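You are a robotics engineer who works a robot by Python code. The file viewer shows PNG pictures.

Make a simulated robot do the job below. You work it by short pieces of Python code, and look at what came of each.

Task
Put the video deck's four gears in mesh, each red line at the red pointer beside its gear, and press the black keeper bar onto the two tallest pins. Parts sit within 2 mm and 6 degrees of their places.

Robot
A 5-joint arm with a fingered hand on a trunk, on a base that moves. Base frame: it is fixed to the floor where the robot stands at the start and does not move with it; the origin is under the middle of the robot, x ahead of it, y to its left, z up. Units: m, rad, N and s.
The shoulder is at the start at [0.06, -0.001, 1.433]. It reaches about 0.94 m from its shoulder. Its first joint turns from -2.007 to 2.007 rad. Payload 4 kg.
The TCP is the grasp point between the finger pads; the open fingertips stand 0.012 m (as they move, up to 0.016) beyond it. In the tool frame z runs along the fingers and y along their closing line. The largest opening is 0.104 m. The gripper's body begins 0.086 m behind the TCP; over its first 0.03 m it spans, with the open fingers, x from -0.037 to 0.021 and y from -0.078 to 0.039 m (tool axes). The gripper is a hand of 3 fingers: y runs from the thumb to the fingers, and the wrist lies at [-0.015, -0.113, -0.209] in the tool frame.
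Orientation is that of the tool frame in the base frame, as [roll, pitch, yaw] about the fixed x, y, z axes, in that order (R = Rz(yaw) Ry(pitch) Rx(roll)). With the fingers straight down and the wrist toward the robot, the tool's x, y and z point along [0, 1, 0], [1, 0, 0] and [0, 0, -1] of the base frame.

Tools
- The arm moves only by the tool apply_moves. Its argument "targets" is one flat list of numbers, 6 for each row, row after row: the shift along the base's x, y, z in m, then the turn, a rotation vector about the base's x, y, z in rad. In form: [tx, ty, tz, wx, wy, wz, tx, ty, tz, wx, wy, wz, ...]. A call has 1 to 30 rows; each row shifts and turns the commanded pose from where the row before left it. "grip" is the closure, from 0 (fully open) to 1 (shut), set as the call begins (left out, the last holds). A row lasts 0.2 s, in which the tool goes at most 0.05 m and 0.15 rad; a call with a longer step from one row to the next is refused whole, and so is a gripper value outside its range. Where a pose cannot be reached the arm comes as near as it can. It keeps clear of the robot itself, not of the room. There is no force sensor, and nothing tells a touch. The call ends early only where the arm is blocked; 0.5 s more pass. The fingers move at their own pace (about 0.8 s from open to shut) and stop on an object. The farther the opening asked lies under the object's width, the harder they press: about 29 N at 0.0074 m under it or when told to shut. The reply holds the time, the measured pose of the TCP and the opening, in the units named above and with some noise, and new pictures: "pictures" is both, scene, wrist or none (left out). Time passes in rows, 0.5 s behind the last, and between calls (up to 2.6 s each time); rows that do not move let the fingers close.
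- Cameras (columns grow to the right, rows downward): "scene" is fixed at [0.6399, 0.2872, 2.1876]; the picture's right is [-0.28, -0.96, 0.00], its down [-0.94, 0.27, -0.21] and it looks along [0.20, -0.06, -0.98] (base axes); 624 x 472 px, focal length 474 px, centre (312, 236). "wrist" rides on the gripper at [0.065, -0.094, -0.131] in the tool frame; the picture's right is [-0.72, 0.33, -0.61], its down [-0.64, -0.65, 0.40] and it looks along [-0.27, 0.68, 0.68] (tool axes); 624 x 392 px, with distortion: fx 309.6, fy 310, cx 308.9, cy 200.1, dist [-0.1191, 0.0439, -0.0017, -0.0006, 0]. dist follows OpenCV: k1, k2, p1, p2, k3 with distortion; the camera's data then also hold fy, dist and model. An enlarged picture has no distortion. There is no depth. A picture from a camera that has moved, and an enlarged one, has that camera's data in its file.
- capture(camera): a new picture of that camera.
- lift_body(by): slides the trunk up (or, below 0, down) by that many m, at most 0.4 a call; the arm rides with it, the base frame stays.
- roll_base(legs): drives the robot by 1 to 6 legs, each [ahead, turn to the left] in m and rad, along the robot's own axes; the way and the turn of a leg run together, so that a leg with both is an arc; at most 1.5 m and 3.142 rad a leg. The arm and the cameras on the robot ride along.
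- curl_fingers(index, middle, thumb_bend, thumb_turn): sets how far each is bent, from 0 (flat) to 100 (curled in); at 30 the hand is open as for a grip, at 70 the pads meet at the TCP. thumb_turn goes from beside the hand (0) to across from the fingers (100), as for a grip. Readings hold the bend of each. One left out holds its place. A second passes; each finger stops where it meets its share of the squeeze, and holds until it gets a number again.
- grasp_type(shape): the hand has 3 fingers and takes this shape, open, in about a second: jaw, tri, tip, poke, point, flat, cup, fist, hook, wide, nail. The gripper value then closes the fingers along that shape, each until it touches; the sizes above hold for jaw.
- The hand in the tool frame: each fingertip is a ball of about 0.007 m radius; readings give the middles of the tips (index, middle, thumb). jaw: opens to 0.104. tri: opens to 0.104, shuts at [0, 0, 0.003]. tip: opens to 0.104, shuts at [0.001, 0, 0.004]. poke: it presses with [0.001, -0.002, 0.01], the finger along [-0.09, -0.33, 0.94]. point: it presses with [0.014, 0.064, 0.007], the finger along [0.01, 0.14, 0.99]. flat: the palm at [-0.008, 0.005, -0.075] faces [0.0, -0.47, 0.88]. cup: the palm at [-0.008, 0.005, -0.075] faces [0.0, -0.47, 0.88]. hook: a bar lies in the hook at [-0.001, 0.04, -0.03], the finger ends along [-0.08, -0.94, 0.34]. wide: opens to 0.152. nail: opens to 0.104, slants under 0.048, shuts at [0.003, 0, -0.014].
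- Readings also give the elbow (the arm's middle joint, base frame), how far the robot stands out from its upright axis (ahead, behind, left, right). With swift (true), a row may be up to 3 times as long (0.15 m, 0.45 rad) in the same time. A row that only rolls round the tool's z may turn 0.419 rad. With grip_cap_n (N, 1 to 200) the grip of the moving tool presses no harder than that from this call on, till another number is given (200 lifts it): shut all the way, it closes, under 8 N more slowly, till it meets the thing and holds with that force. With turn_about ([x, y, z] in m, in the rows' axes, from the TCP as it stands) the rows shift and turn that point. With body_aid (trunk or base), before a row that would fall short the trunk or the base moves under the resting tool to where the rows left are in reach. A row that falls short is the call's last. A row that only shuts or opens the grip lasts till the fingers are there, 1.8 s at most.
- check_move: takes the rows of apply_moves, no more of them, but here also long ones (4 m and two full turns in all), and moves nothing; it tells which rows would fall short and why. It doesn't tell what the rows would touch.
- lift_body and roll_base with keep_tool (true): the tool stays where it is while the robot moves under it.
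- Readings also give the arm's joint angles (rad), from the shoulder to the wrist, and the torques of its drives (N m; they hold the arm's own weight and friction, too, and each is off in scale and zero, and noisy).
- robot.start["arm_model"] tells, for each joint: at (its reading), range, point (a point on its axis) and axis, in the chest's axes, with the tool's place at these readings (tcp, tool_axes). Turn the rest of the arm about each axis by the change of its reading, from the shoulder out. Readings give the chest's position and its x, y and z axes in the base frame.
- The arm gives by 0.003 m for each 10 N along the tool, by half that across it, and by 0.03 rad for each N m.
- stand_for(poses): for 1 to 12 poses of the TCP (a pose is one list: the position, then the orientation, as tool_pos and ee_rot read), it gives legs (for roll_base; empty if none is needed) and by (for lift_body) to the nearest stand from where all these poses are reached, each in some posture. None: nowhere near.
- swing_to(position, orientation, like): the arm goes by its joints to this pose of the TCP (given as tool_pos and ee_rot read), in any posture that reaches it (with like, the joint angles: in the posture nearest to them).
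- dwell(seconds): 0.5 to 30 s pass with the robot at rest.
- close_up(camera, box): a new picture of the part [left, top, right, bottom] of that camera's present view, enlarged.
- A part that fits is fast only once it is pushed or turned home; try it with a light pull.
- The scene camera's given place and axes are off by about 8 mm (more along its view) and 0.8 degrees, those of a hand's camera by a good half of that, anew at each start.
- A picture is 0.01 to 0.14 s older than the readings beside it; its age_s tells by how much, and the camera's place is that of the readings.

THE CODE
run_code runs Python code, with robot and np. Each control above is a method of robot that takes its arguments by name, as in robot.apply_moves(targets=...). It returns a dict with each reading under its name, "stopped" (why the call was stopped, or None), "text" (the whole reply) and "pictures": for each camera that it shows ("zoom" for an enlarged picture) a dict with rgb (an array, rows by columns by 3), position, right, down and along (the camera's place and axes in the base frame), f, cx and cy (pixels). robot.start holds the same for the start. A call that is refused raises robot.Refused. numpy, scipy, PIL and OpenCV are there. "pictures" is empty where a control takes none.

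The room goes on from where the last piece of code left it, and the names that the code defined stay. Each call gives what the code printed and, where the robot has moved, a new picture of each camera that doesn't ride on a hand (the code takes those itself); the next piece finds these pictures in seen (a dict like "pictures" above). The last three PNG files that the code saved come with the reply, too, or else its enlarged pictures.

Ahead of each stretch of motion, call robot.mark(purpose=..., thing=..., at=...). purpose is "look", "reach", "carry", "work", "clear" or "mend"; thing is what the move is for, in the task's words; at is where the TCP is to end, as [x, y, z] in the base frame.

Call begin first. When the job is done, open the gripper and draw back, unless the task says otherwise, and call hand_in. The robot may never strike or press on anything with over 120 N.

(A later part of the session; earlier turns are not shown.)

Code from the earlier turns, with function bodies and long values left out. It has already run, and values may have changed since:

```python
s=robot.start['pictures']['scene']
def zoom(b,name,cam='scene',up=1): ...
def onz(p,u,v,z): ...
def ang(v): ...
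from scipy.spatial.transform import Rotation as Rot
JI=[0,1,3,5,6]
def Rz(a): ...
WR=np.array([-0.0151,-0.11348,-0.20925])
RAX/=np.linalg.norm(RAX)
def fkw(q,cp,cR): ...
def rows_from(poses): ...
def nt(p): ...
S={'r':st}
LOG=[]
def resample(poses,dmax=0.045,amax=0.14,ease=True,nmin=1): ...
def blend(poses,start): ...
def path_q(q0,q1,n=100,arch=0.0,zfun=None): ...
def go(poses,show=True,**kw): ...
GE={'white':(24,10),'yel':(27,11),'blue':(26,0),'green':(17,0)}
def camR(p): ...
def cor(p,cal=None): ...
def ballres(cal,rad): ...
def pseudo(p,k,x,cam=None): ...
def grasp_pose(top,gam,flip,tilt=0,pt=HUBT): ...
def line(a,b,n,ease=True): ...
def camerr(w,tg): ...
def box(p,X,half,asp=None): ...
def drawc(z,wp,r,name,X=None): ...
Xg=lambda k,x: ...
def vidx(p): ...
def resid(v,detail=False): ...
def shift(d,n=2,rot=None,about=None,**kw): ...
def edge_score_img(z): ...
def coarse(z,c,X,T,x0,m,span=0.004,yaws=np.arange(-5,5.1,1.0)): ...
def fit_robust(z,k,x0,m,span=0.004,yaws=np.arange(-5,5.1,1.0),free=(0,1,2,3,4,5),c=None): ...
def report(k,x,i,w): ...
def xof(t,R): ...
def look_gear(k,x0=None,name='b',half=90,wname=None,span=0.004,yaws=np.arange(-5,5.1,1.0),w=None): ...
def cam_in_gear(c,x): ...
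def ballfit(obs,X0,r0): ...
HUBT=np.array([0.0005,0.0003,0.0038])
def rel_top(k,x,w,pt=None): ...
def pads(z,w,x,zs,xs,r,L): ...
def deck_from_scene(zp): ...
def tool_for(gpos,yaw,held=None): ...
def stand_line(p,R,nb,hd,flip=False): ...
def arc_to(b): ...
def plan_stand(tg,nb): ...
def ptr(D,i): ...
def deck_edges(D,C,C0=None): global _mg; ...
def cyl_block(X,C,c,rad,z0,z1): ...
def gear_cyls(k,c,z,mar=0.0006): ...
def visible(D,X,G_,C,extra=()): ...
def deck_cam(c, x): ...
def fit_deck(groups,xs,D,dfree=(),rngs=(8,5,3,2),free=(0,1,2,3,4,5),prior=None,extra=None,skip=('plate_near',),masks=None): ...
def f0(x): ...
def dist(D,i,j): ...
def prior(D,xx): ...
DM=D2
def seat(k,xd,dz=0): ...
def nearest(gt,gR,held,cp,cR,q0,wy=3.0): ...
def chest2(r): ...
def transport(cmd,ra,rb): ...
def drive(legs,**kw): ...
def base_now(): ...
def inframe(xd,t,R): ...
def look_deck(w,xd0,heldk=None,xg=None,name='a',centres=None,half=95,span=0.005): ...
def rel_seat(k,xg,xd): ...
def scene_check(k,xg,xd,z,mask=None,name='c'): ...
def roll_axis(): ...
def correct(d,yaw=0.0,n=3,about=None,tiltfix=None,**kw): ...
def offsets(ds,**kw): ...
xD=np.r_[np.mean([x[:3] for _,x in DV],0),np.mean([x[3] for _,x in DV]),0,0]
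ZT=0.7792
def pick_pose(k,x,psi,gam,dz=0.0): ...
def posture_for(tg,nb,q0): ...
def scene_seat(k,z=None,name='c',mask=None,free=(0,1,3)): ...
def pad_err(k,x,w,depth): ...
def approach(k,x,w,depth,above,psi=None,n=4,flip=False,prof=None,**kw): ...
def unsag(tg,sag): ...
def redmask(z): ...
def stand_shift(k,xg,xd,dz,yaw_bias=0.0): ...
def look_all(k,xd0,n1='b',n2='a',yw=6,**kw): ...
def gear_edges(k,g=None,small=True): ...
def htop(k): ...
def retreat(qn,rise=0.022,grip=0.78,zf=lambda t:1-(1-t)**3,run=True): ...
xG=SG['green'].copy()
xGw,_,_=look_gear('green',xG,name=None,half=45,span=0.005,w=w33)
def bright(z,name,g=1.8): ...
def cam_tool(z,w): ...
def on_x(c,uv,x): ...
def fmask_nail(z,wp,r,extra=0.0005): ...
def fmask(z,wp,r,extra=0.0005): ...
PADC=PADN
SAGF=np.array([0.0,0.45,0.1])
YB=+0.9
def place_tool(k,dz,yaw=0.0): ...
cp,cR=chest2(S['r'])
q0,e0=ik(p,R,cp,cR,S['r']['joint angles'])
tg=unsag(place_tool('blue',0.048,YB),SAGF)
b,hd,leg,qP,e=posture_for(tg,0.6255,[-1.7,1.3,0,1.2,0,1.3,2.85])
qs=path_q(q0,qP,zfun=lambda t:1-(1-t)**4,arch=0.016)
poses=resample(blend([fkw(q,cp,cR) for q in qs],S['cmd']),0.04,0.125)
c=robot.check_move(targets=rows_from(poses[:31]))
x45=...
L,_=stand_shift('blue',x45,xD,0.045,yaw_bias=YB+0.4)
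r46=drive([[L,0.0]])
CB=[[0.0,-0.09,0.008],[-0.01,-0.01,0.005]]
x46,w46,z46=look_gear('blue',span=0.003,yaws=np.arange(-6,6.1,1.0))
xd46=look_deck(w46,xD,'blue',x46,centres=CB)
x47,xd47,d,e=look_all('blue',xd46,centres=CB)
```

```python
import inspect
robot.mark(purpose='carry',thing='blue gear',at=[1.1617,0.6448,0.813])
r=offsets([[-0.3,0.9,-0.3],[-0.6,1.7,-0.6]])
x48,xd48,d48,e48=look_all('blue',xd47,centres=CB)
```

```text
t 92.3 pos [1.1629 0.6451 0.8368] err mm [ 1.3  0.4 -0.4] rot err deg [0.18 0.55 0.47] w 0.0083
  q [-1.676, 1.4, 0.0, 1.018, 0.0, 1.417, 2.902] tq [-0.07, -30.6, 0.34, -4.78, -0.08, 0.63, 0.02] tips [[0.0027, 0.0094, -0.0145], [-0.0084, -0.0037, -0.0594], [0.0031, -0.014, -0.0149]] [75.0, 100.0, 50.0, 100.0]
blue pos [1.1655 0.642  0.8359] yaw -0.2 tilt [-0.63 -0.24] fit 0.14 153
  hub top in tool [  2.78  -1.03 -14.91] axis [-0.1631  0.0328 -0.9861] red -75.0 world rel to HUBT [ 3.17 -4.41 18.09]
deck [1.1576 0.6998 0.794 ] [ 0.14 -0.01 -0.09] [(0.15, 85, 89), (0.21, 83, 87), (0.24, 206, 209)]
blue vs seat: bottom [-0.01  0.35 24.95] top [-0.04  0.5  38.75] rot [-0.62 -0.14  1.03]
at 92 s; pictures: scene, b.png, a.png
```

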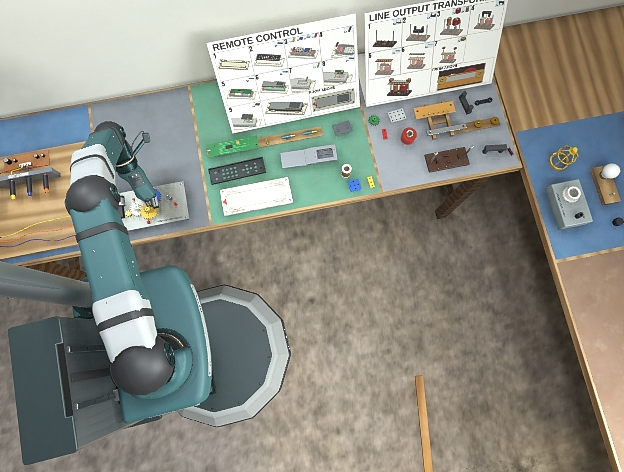

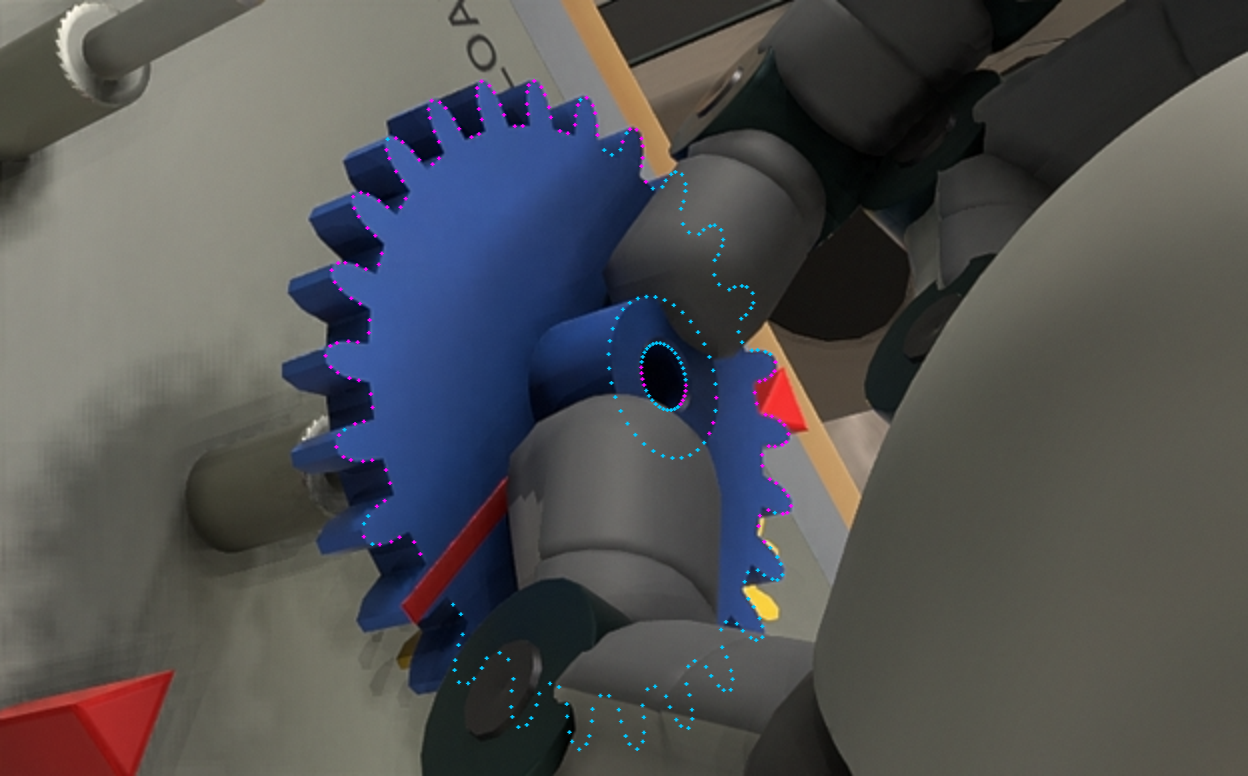

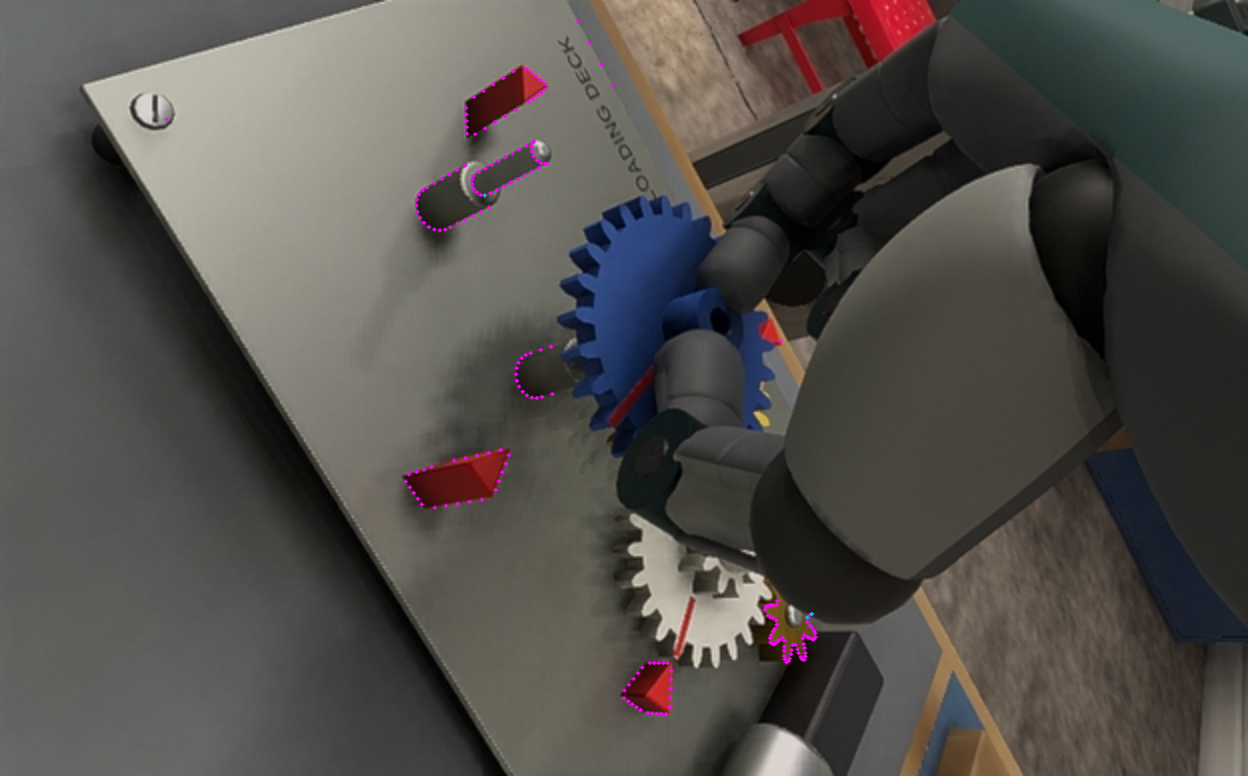

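```python
r=offsets([[0,-0.1,-2.0],[0,-0.2,-4.5],[0,-0.2,-8],[0,-0.2,-12],[0,-0.2,-15],[0,-0.2,-16.3]])
x49,xd49,d49,e49=look_all('blue',xd48,centres=CB)
```

```text
t 93.7 pos [1.1621 0.6458 0.8206] err mm [ 0.5  1.3 -0.3] rot err deg [0.18 0.55 0.47] w 0.0083
  q [-1.676, 1.442, 0.0, 0.977, 0.0, 1.414, 2.902] tq [-0.33, -28.7, 0.42, -3.91, -0.07, 0.84, -0.12] tips [[0.0043, 0.0094, -0.014], [-0.0084, -0.0037, -0.0594], [0.0017, -0.0144, -0.0152]] [75.0, 100.0, 50.0, 100.0]
blue pos [1.1655 0.6406 0.8212] yaw 2.57 tilt [-2.43 -0.07] fit 0.14 163
  hub top in tool [  3.33  -1.54 -15.15] axis [-0.1928  0.0234 -0.981 ] red -77.77 world rel to HUBT [ 3.85 -4.84 18.23]
deck [1.1575 0.699  0.7951] [0.03 0.03 0.01] [(0.21, 75, 77), (0.25, 67, 73), (0.24, 177, 183)]
blue vs seat: bottom [ 0.12 -0.28  9.21] top [ 0.1   0.31 23.  ] rot [-2.46  0.    3.91]
at 94 s; pictures: scene, b.png, a.png
```

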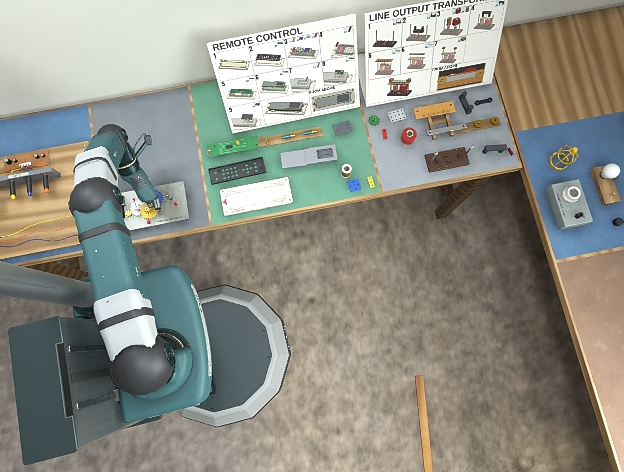

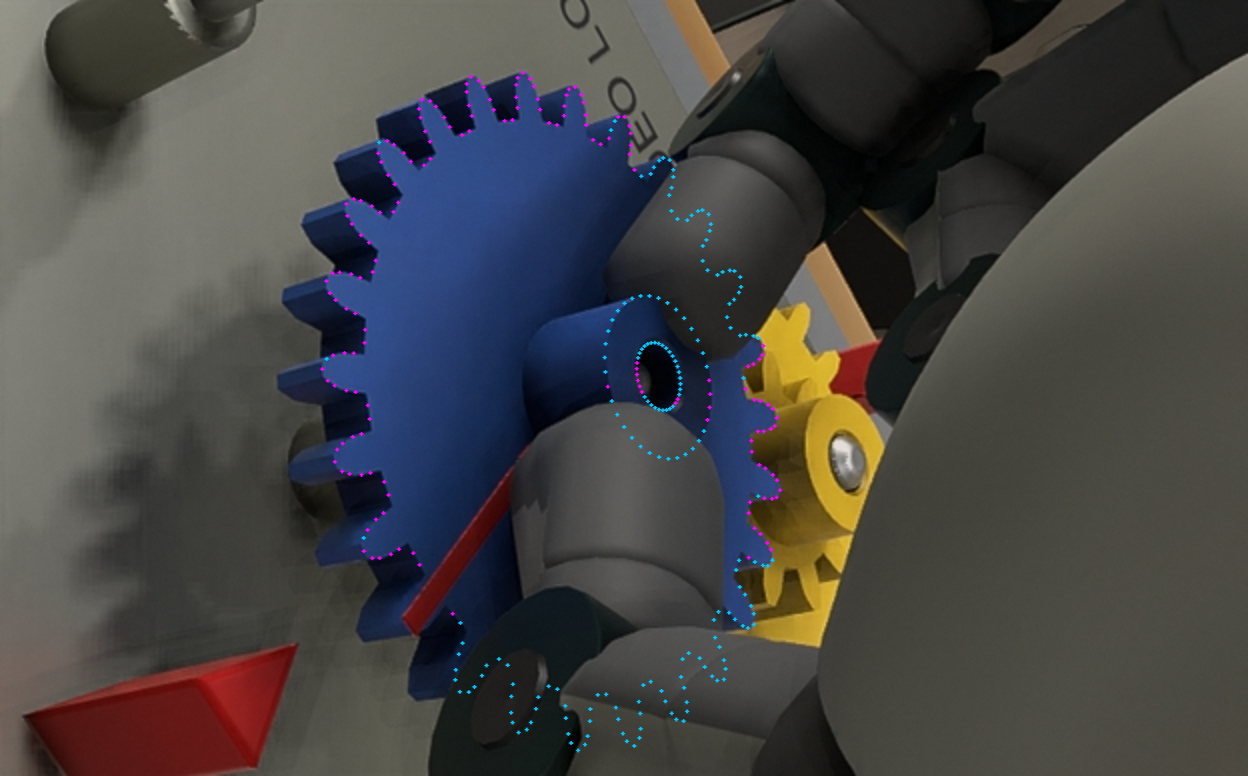

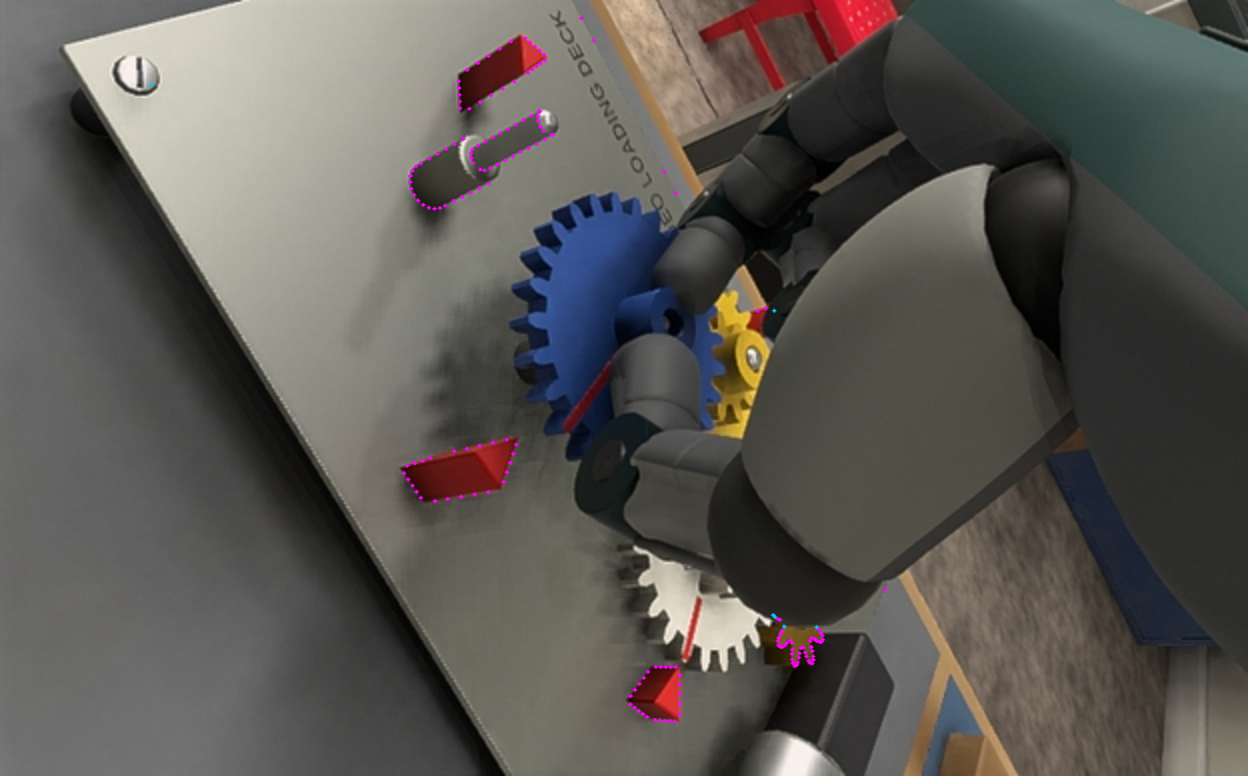

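```python
x50,w50,z50=look_gear('blue',name=None,span=0.003,yaws=np.arange(-6,6.1,1.0));rel_seat('blue',x50,xd49)
for L in LOG[-14:]: print(L['t'],L['fingertips'][0],L['fingertips'][2],L['width'],L['bend'])
# mesh region
ts,Rs=seat('blue',xd49);ty,Ry=seat('yel',xd49)
mid=ty+(ts-ty)*11/37;mid[2]=ts[2]+0.008
z=zoom(box(w50,mid,45),'a',cam='wrist',up=2)
print(GE['yel'],DM)
```

```text
blue pos [1.1655 0.6406 0.8212] yaw 2.59 tilt [-2.43 -0.06] fit 0.15 162
  hub top in tool [  3.33  -1.54 -15.15] axis [-0.1927  0.0233 -0.981 ] red -77.79 world rel to HUBT [ 3.85 -4.84 18.23]
blue vs seat: bottom [ 0.11 -0.28  9.22] top [ 0.1   0.31 23.  ] rot [-2.45  0.01  3.93]
74.3 [0.0002, 0.0154, 0.0039] [0.0005, -0.0163, 0.0031] 0.0167 [64.0, 93.0, 64.0, 100.0]
75.2 [-0.0001, 0.0527, 0.0035] [0.0, -0.0585, 0.0027] 0.0946 [33.0, 93.0, 34.0, 98.0]
76.4 [0.0024, 0.0267, -0.0141] [0.0015, -0.0246, -0.0151] 0.0413 [65.0, 93.0, 44.0, 100.0]
77.9 [0.0029, 0.0175, -0.014] [0.003, -0.0183, -0.0151] 0.0216 [72.0, 93.0, 50.0, 100.0]
78.8 [0.0029, 0.0175, -0.014] [0.0036, -0.0177, -0.0154] 0.0209 [72.0, 93.0, 50.0, 100.0]
80.1 [0.0022, 0.0101, -0.0145] [0.0026, -0.0136, -0.0149] 0.0099 [75.0, 95.0, 50.0, 100.0]
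81.1 [0.0027, 0.0094, -0.0145] [0.0028, -0.0123, -0.0157] 0.0082 [74.0, 100.0, 50.0, 100.0]
82.3 [0.0027, 0.0094, -0.0145] [0.0028, -0.0123, -0.0157] 0.0081 [74.0, 100.0, 50.0, 100.0]
83.3 [0.0027, 0.0094, -0.0145] [0.0031, -0.014, -0.0149] 0.0083 [75.0, 100.0, 50.0, 100.0]
88.5 [0.0027, 0.0094, -0.0145] [0.0031, -0.014, -0.0149] 0.0083 [75.0, 100.0, 50.0, 100.0]
90.4 [0.0027, 0.0094, -0.0145] [0.0031, -0.014, -0.0149] 0.0083 [75.0, 100.0, 50.0, 100.0]
91.6 [0.0027, 0.0094, -0.0145] [0.0031, -0.014, -0.0149] 0.0083 [75.0, 100.0, 50.0, 100.0]
92.3 [0.0027, 0.0094, -0.0145] [0.0031, -0.014, -0.0149] 0.0083 [75.0, 100.0, 50.0, 100.0]
93.7 [0.0043, 0.0094, -0.014] [0.0017, -0.0144, -0.0152] 0.0083 [75.0, 100.0, 50.0, 100.0]
(27, 11) {'x0': np.float64(0.0), 'y0': np.float64(0.0), 'hs0': np.float64(0.0030054724056719677), 'hc0': np.float64(0.023803136434974267), 'th0': np.float64(0.2662887494450677), 'a0': np.float64(0.027249228430762454), 'hp0': np.float64(0.007925429519840778), 'x1': np.float64(-0.018361561123846737), 'y1': np.float64(-0.03215096622441744), 'hs1': np.float64(0.010040950243307088), 'hc1': np.float64(0.030855853341207624), 'th1': np.float64(2.8557271802485387), 'a1': np.float64(0.030299217831419027), 'hp1': np.float64(0.014926391293800852), 'x2': np.float64(0.007866264216758252), 'y2': np.float64(-0.05817371799438374), 'hs2': np.float64(0.016941752493375716), 'hc2': np.float64(0.036734509004965575), 'th2': np.float64(-0.02390742639537603), 'a2': np.float64(0.029241500542341353), 'hp2': np.float64(0.02193529792793768), 'x3': np.float64(0.004283866398669378), 'y3': np.float64(-0.1010504404581366), 'hs3': np.float64(0.016948234274920725), 'hc3': np.float64(0.036774910592294784), 'th3': np.float64(-2.668824448758303), 'a3': np.float64(0.02027356156706627), 'hp3':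 np.float64(0.021943315368746233), 'rs': np.float64(0.004967774199322902), 'rp': np.float64(0.002467256560983191), 'pl': np.float64(0.008662023114272561), 'pw': np.float64(0.003924294234568178), 'mx': np.float64(-0.008678630807781043), 'my': np.float64(0.03180001834254249), 'mh': np.float64(0.008990111823739516), 'mth': np.float64(-1.6533517219942035), 'cx': np.float64(-0.002263939426281528), 'cy': np.float64(-0.036122542906228905), 'cth': np.float64(-0.08366655628962057), 'hx': np.float64(0.06155874055621946), 'hy': np.float64(0.10082018255734228)}
at 94 s; pictures: a.png
```

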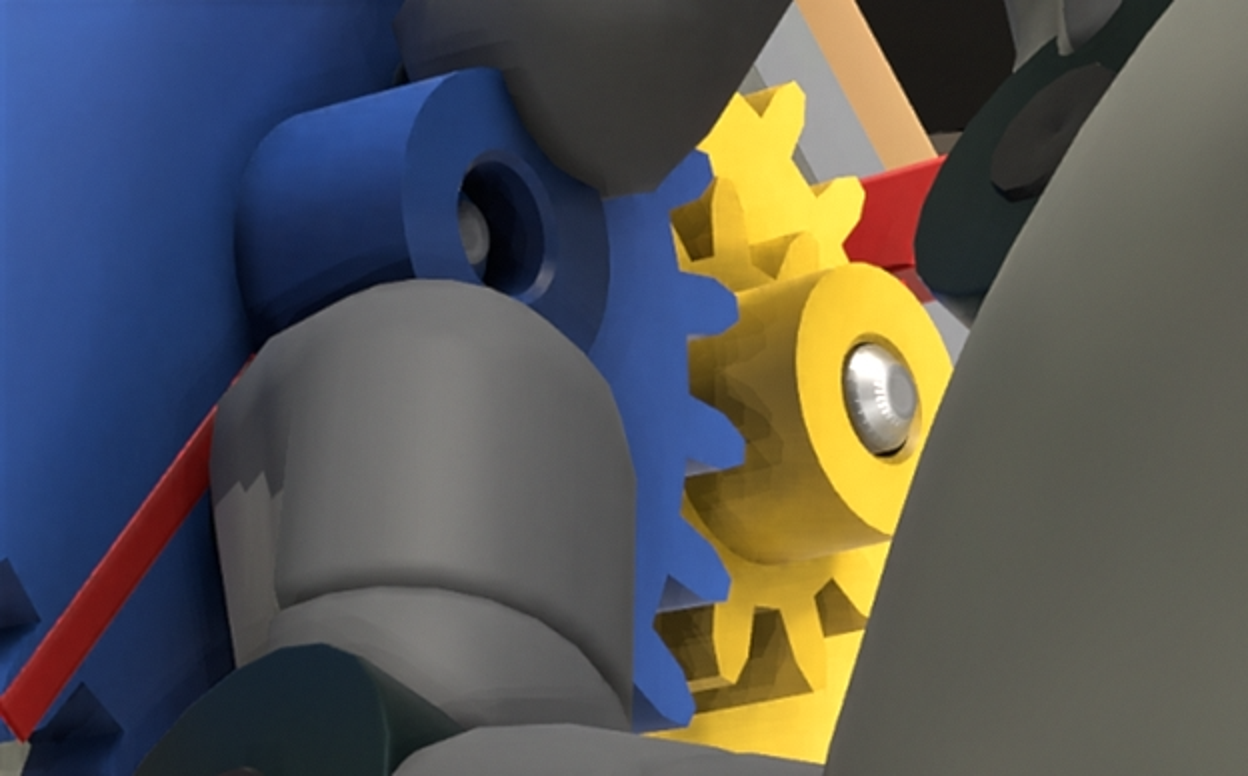

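```python
cp,cR=chest2(S['r']);held=S['held'];p,R=S['cmd']
for yaw,tf in [(-3.0,None),(-3.0,(2.45,0))]:
    top=np.array([0,0,htop('blue')-0.002]);hh=(held[0]+held[1]@top,held[1])
    gt=p+R@hh[0];gR=Rz(yaw)@R@held[1]
    if tf: gR=Rot.from_rotvec(np.radians([tf[0],tf[1],0])).as_matrix()@gR
    p2,R2,q,e=nearest(gt,gR,hh,cp,cR,S['r']['joint angles'],wy=6)
    print(q[JI].round(3),e.round(2),np.degrees(Rot.from_matrix(R2@R.T).as_rotvec()).round(2),((p2-p)*1e3).round(2))
print(stand_shift('blue',x50,xd49,0.009,YB)[0])
```

```text
[-1.68   1.428  1.002  1.394  2.985] [-2.82 -0.29  0.07] [-2.81 -0.36 -2.93] [ 0.32 -0.46 -0.25]
[-1.68   1.422  1.012  1.384  2.983] [-5.17 -0.62  0.13] [-2.71 -0.69 -2.86] [ 0.39 -0.44 -0.26]
-0.050654680072693484
at 94 s; pictures: none, as the robot has not moved
```

```python
robot.mark(purpose='work',thing='blue gear',at=[1.1617,0.6438,0.812])
r=offsets([[0.05,-0.4,-0.4],[0.1,-0.8,-0.8]])
x51,xd51,d51,e51=look_all('blue',xd49,centres=CB,n2=None)
```

```text
t 94.2 pos [1.163  0.6447 0.8191] err mm [ 1.3  1.  -1. ] rot err deg [0.16 0.6  0.48] w 0.0083
  q [-1.676, 1.447, 0.0, 0.972, 0.0, 1.415, 2.902] tq [-0.15, -30.19, 0.64, -4.45, -0.04, 0.57, -0.09] tips [[0.0043, 0.0094, -0.014], [-0.0084, -0.0037, -0.0594], [0.0017, -0.0144, -0.0152]] [75.0, 100.0, 50.0, 100.0]
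blue pos [1.1661 0.64   0.8199] yaw 3.17 tilt [-2.35 -0.22] fit 0.15 161
  hub top in tool [  3.16  -1.54 -15.03] axis [-0.1917  0.0265 -0.9811] red -78.34 world rel to HUBT [ 3.81 -4.65 18.13]
deck [1.158  0.6985 0.7952] [ 0.1  -0.02 -0.05] [(0.19, 75, 80), (0.2, 64, 66), (0.23, 179, 182)]
blue vs seat: bottom [ 0.24 -0.33  7.79] top [ 0.2   0.23 21.58] rot [-2.34 -0.07  4.44]
at 94 s; pictures: scene, b.png
```

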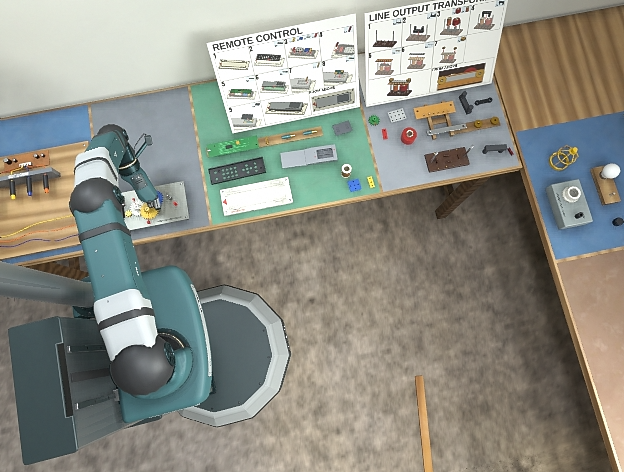

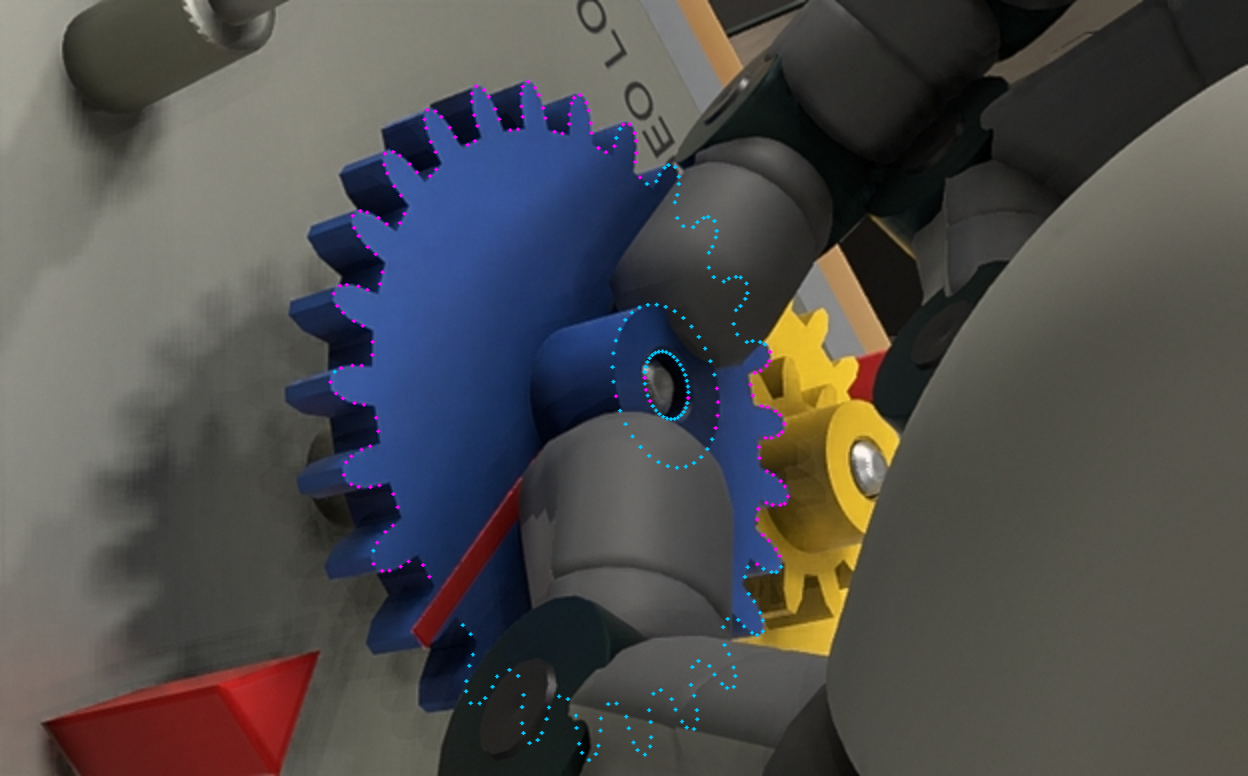

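```python
for j in robot.start['arm_model']['joints'] if isinstance(robot.start['arm_model'],dict) and 'joints' in robot.start['arm_model'] else [robot.start['arm_model']]: print(j)
cp,cR=chest2(S['r']);held=S['held'];p,R=S['cmd']
top=np.array([0,0,htop('blue')-0.001]);hh=(held[0]+held[1]@top,held[1])
for yaw in [-3.0,-3.5,-4,-4.5]:
    gt=p+R@hh[0];gR=Rz(yaw)@R@held[1]
    p2,R2,q,e=nearest(gt,gR,hh,cp,cR,S['r']['joint angles'],wy=20)
    print(yaw,q[JI].round(3),e.round(2),np.degrees(Rot.from_matrix(R2@R.T).as_rotvec()).round(2),((p2-p)*1e3).round(2))
    print(robot.check_move(targets=rows_from(line((p,R),(p2,R2),3)))['text'][:300])
```

```text
{'at': [0.55501, 1.68808, 0.0, 2.28778, 0.0, -1.96594, 0.04835], 'range': [[-1.95477, 1.95477], [-0.31416, 2.70526], [0.0, 0.0], [0.03491, 2.56563], [0.0, 0.0], [-2.00713, 2.00713], [-3.00197, 3.00197]], 'point': [[0.0765, -0.0006, -0.1032], [0.0777, -0.0006, -0.0032], [0.1635, -0.0539, -0.0162], [0.3595, -0.1759, -0.0836], [0.3081, -0.1448, -0.1869], [0.1542, -0.0505, -0.3469], [0.2077, -0.0839, -0.3773]], 'axis': [[-0.0124, 0.0004, -0.9999], [0.5269, 0.8499, -0.0062], [0.0, 0.0, 0.0], [0.5269, 0.8499, -0.0062], [0.0, 0.0, 0.0], [0.5269, 0.8499, -0.0062], [0.7639, -0.4768, -0.435]], 'slides': [False, False, False, False, False, False, False], 'tcp': [0.33, -0.1407, -0.4805], 'tool_axes': [[0.5443, 0.838, 0.0374], [0.7366, -0.4989, 0.4567], [0.4014, -0.221, -0.8888]]}
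-3.0 [-1.678  1.43   0.999  1.394  2.984] [-2.78 -0.28  0.01] [-2.77 -0.35 -2.99] [ 0.32 -0.49 -0.23]
every row is in reach
fingertips at the last pose, as now bent (base frame): [[1.155, 0.638, 0.833], [1.167, 0.649, 0.879], [1.177, 0.645, 0.834]]
-3.5 [-1.678  1.43   0.999  1.393  2.996] [-3.21 -0.33  0.01] [-3.2  -0.43 -3.49] [ 0.37 -0.57 -0.27]
every row is in reach
fingertips at the last pose, as now bent (base frame): [[1.155, 0.638, 0.834], [1.167, 0.649, 0.879], [1.177, 0.644, 0.834]]
-4 [-1.679  1.43   1.     1.392  3.008] [-3.65 -0.39  0.01] [-3.63 -0.52 -3.99] [ 0.43 -0.65 -0.31]
every row is in reach
fingertips at the last pose, as now bent (base frame): [[1.155, 0.638, 0.834], [1.167, 0.649, 0.879], [1.177, 0.644, 0.834]]
-4.5 [-1.68   1.43   1.     1.391  3.02 ] [-4.08 -0.46  0.01] [-4.06 -0.62 -4.49] [ 0.49 -0.73 -0.34]
every row is in reach
fingertips at the last pose, as now bent (base frame): [[1.155, 0.638, 0.834], [1.167, 0.65, 0.879], [1.177, 0.644, 0.834]]
at 94 s; pictures: scene
```

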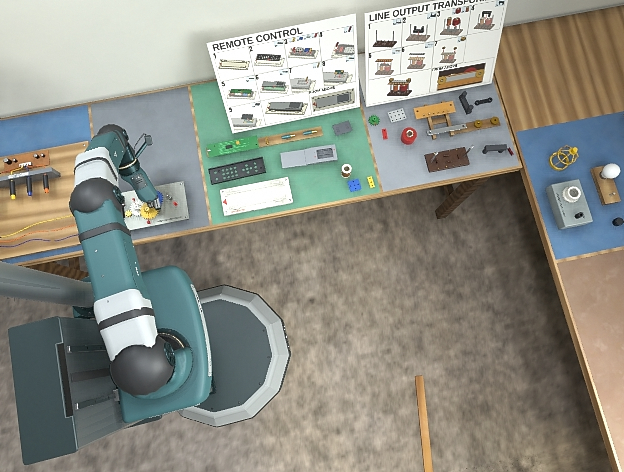

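```python
gt=p+R@hh[0];gR=Rz(-3.5)@R@held[1]
p2,R2,q,e=nearest(gt,gR,hh,cp,cR,S['r']['joint angles'],wy=20)
r=go(line((p,R),(p2,R2),4))
x52,xd52,d52,e52=look_all('blue',xd51,centres=CB,n2=None)
```

```text
t 95.3 pos [1.1629 0.6451 0.818 ] err mm [ 0.8  1.9 -1.8] rot err deg [0.23 0.48 0.47] w 0.0082
  q [-1.679, 1.449, 0.0, 0.97, 0.0, 1.412, 2.988] tq [0.04, -29.02, 0.24, -4.12, -0.09, 0.87, -0.03] tips [[0.0043, 0.0094, -0.014], [-0.0084, -0.0037, -0.0594], [0.0017, -0.0144, -0.0152]] [75.0, 100.0, 50.0, 100.0]
blue pos [1.1645 0.6389 0.8189] yaw 0.58 tilt [-1.89 -0.29] fit 0.14 167
  hub top in tool [  2.83  -1.63 -14.88] axis [-0.1318  0.0381 -0.9905] red -79.22 world rel to HUBT [ 3.44 -3.55 18.27]
deck [1.1567 0.6974 0.7947] [-0.05 -0.12 -0.15] [(0.21, 71, 76), (0.19, 53, 58), (0.21, 170, 174)]
blue vs seat: bottom [ 0.11 -0.28  7.14] top [ 0.08  0.14 20.93] rot [-1.78 -0.1   2.  ]
at 95 s; pictures: scene, b.png
```

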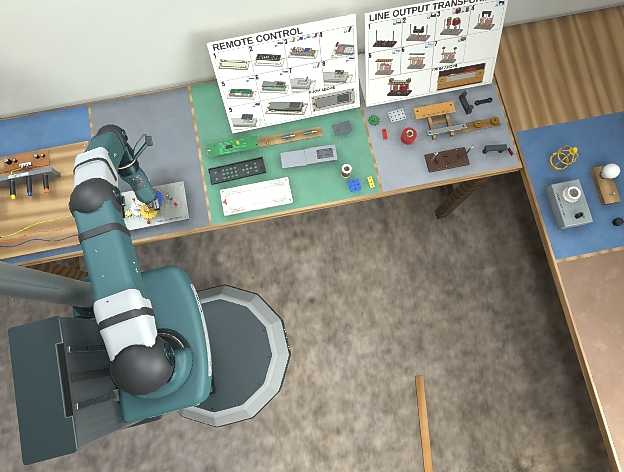

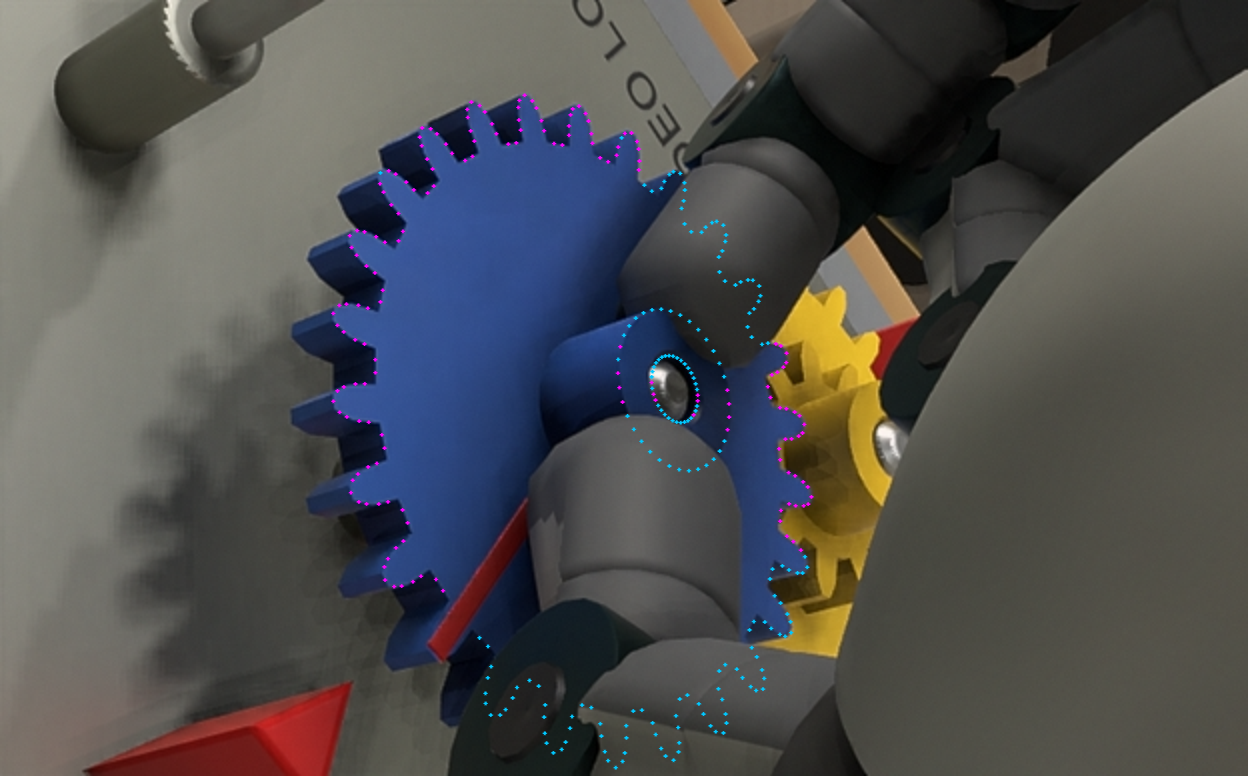

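```python
r=offsets([[0,0,-0.8],[0,0,-1.6],[0,0,-2.4],[0,0,-3.2]])
x53,xd53,d53,e53=look_all('blue',xd52,centres=CB,n2=None)
```

```text
t 96.5 pos [1.1616 0.6445 0.8144] err mm [-0.5  1.3 -2.2] rot err deg [0.23 0.48 0.47] w 0.0081
  q [-1.681, 1.457, 0.0, 0.963, 0.0, 1.412, 2.988] tq [-0.13, -27.45, -0.07, -3.93, -0.1, 0.85, -0.08] tips [[0.0043, 0.0094, -0.014], [-0.0084, -0.0037, -0.0594], [0.0017, -0.0144, -0.0152]] [75.0, 100.0, 50.0, 100.0]
blue pos [1.167  0.6404 0.8156] yaw 0.62 tilt [-0.41 -0.14] fit 0.14 166
  hub top in tool [  3.15  -1.84 -15.05] axis [-0.1054  0.0389 -0.9937] red -79.31 world rel to HUBT [ 3.69 -3.83 18.4 ]
deck [1.159  0.6987 0.7942] [ 0.03  0.04 -0.13] [(0.2, 76, 79), (0.18, 48, 52), (0.19, 171, 177)]
blue vs seat: bottom [ 0.11 -0.05  4.49] top [ 0.11  0.06 18.29] rot [-0.45 -0.    1.96]
at 96 s; pictures: scene, b.png
```

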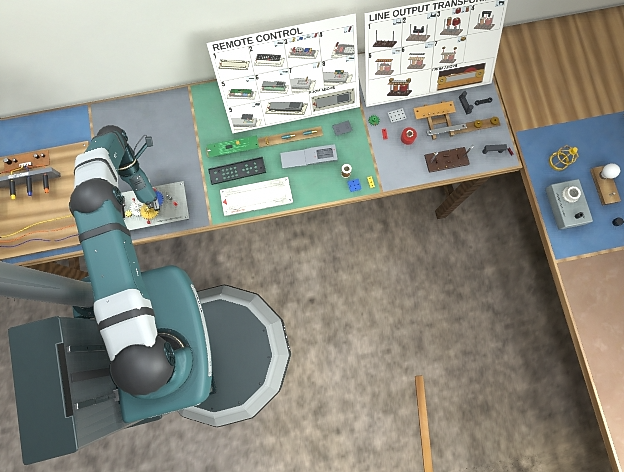

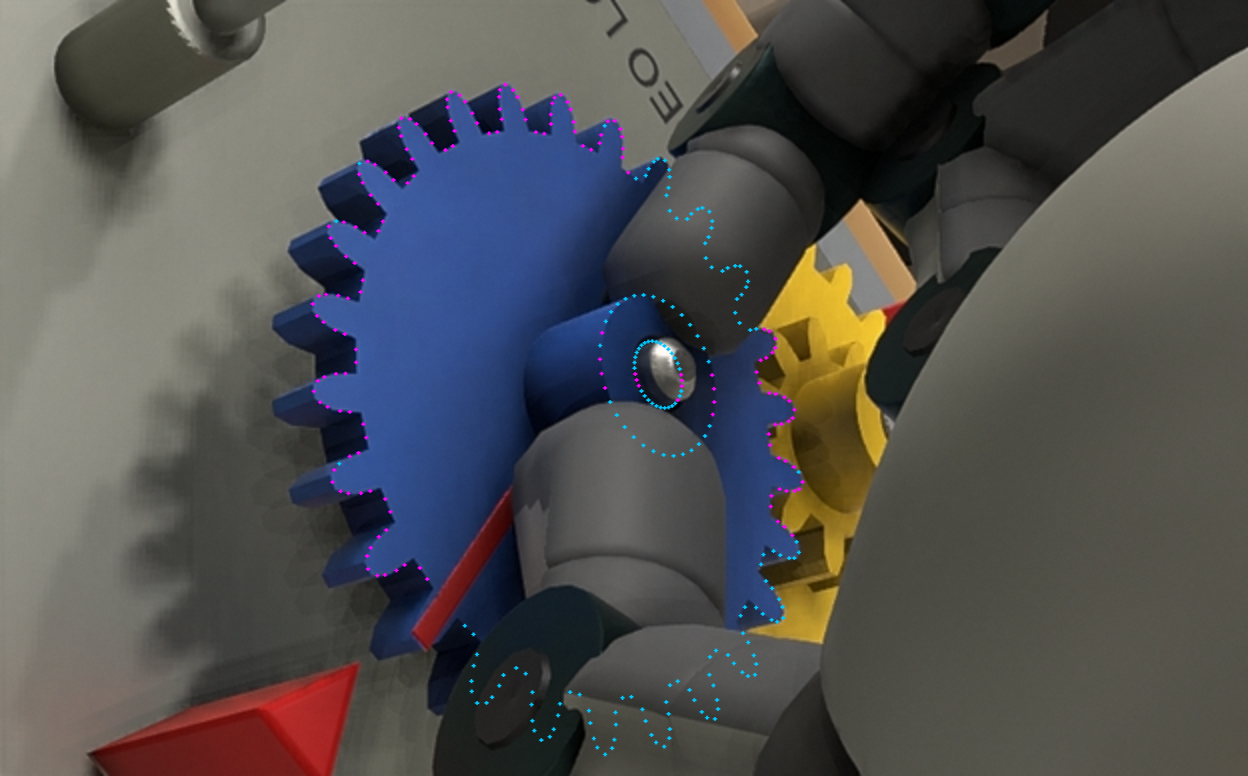

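```python
robot.mark(purpose='carry',thing='blue gear',at=[1.162,0.644,0.810])
r=offsets([[0,0,-1.3],[0,0,-2.8],[0,0,-4.0],[0,0,-4.7]])
x54,xd54,d54,e54=look_all('blue',xd53,centres=CB,n2=None)
```

```text
t 97.5 pos [1.1628 0.6441 0.8126] err mm [0.7 0.9 0.7] rot err deg [0.21 0.59 0.48] w 0.0085
  q [-1.681, 1.473, 0.0, 0.944, 0.0, 1.415, 2.988] tq [-0.22, -29.33, 0.08, -4.06, 0.01, 0.45, -0.01] tips [[0.0043, 0.0094, -0.014], [-0.0084, -0.0037, -0.0594], [0.0017, -0.0144, -0.0152]] [75.0, 100.0, 50.0, 100.0]
blue pos [1.1649 0.6402 0.8115] yaw -1.19 tilt [-1.59 -0.33] fit 0.12 158
  hub top in tool [  3.3   -1.66 -15.1 ] axis [-0.1253  0.039  -0.9914] red -77.43 world rel to HUBT [ 3.56 -3.98 18.45]
deck [1.1568 0.6986 0.794 ] [ 0.13 -0.04 -0.13] [(0.2, 71, 75), (0.29, 63, 69), (0.24, 178, 183)]
blue vs seat: bottom [ 0.1  -0.31  0.5 ] top [ 0.06  0.07 14.3 ] rot [-1.55 -0.19  0.04]
at 97 s; pictures: scene, b.png
```

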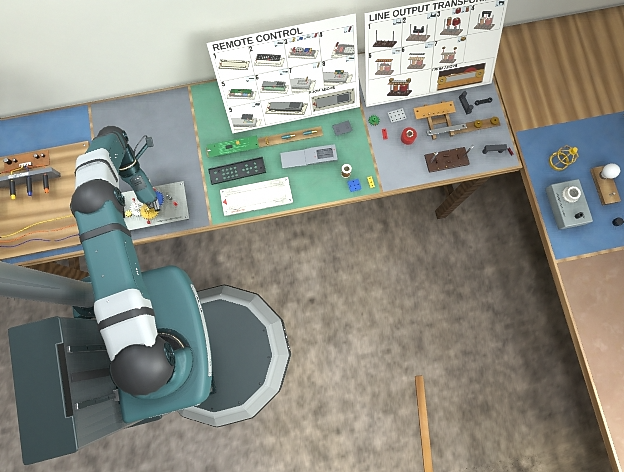

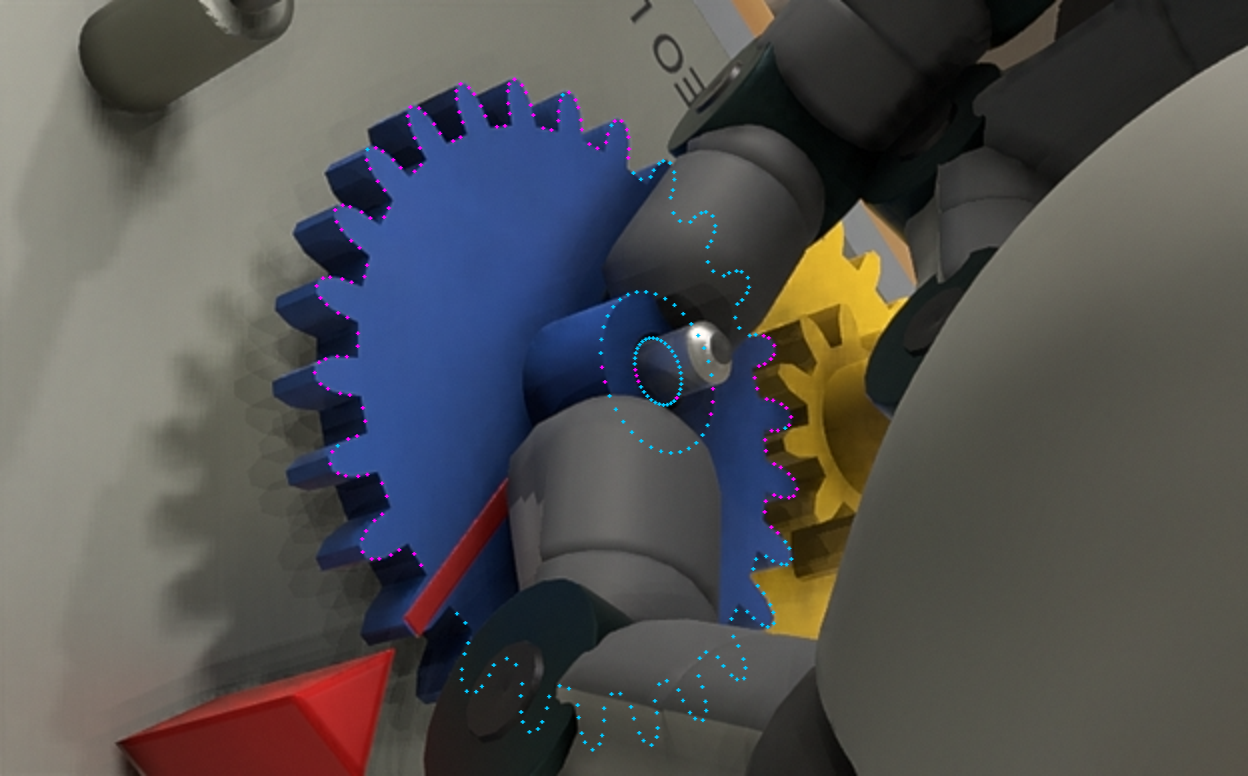

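```python
for uv in [(232,133),(360,113),(366,107),(494,85)]: print(nt(onz(cor(s),*uv,ZT)).round(3))
print('xG',xG[:3].round(4),np.degrees(xG[3]),nt(xG),'xGw',xGw[:3].round(4),np.degrees(xGw[3]))
ts,Rs=seat('green',xD);print('seat',ts.round(4),nt(ts),ang(Rs[:,0]))
print(HUBT,PADC,WR,RAX)
z=zoom(box(s,xGw[:3],45),'a',up=2)
```

```text
[1.297 0.472]
[1.284 0.054]
[1.301 0.031]
[ 1.295 -0.397]
xG [ 1.246  -0.0882  0.7792] -178.91746507569258 [1.24898228 0.01616553] xGw [ 1.2453 -0.0883  0.7773] -178.99646016808185
seat [1.1613 0.5972 0.8113] [1.10736319 0.69211997] -152.75423551850878
[0.0005 0.0003 0.0038] [ 0.003   0.0003 -0.0145] [-0.0151  -0.11348 -0.20925] [0.         0.6018495  0.79860953]
at 97 s; pictures: a.png
```

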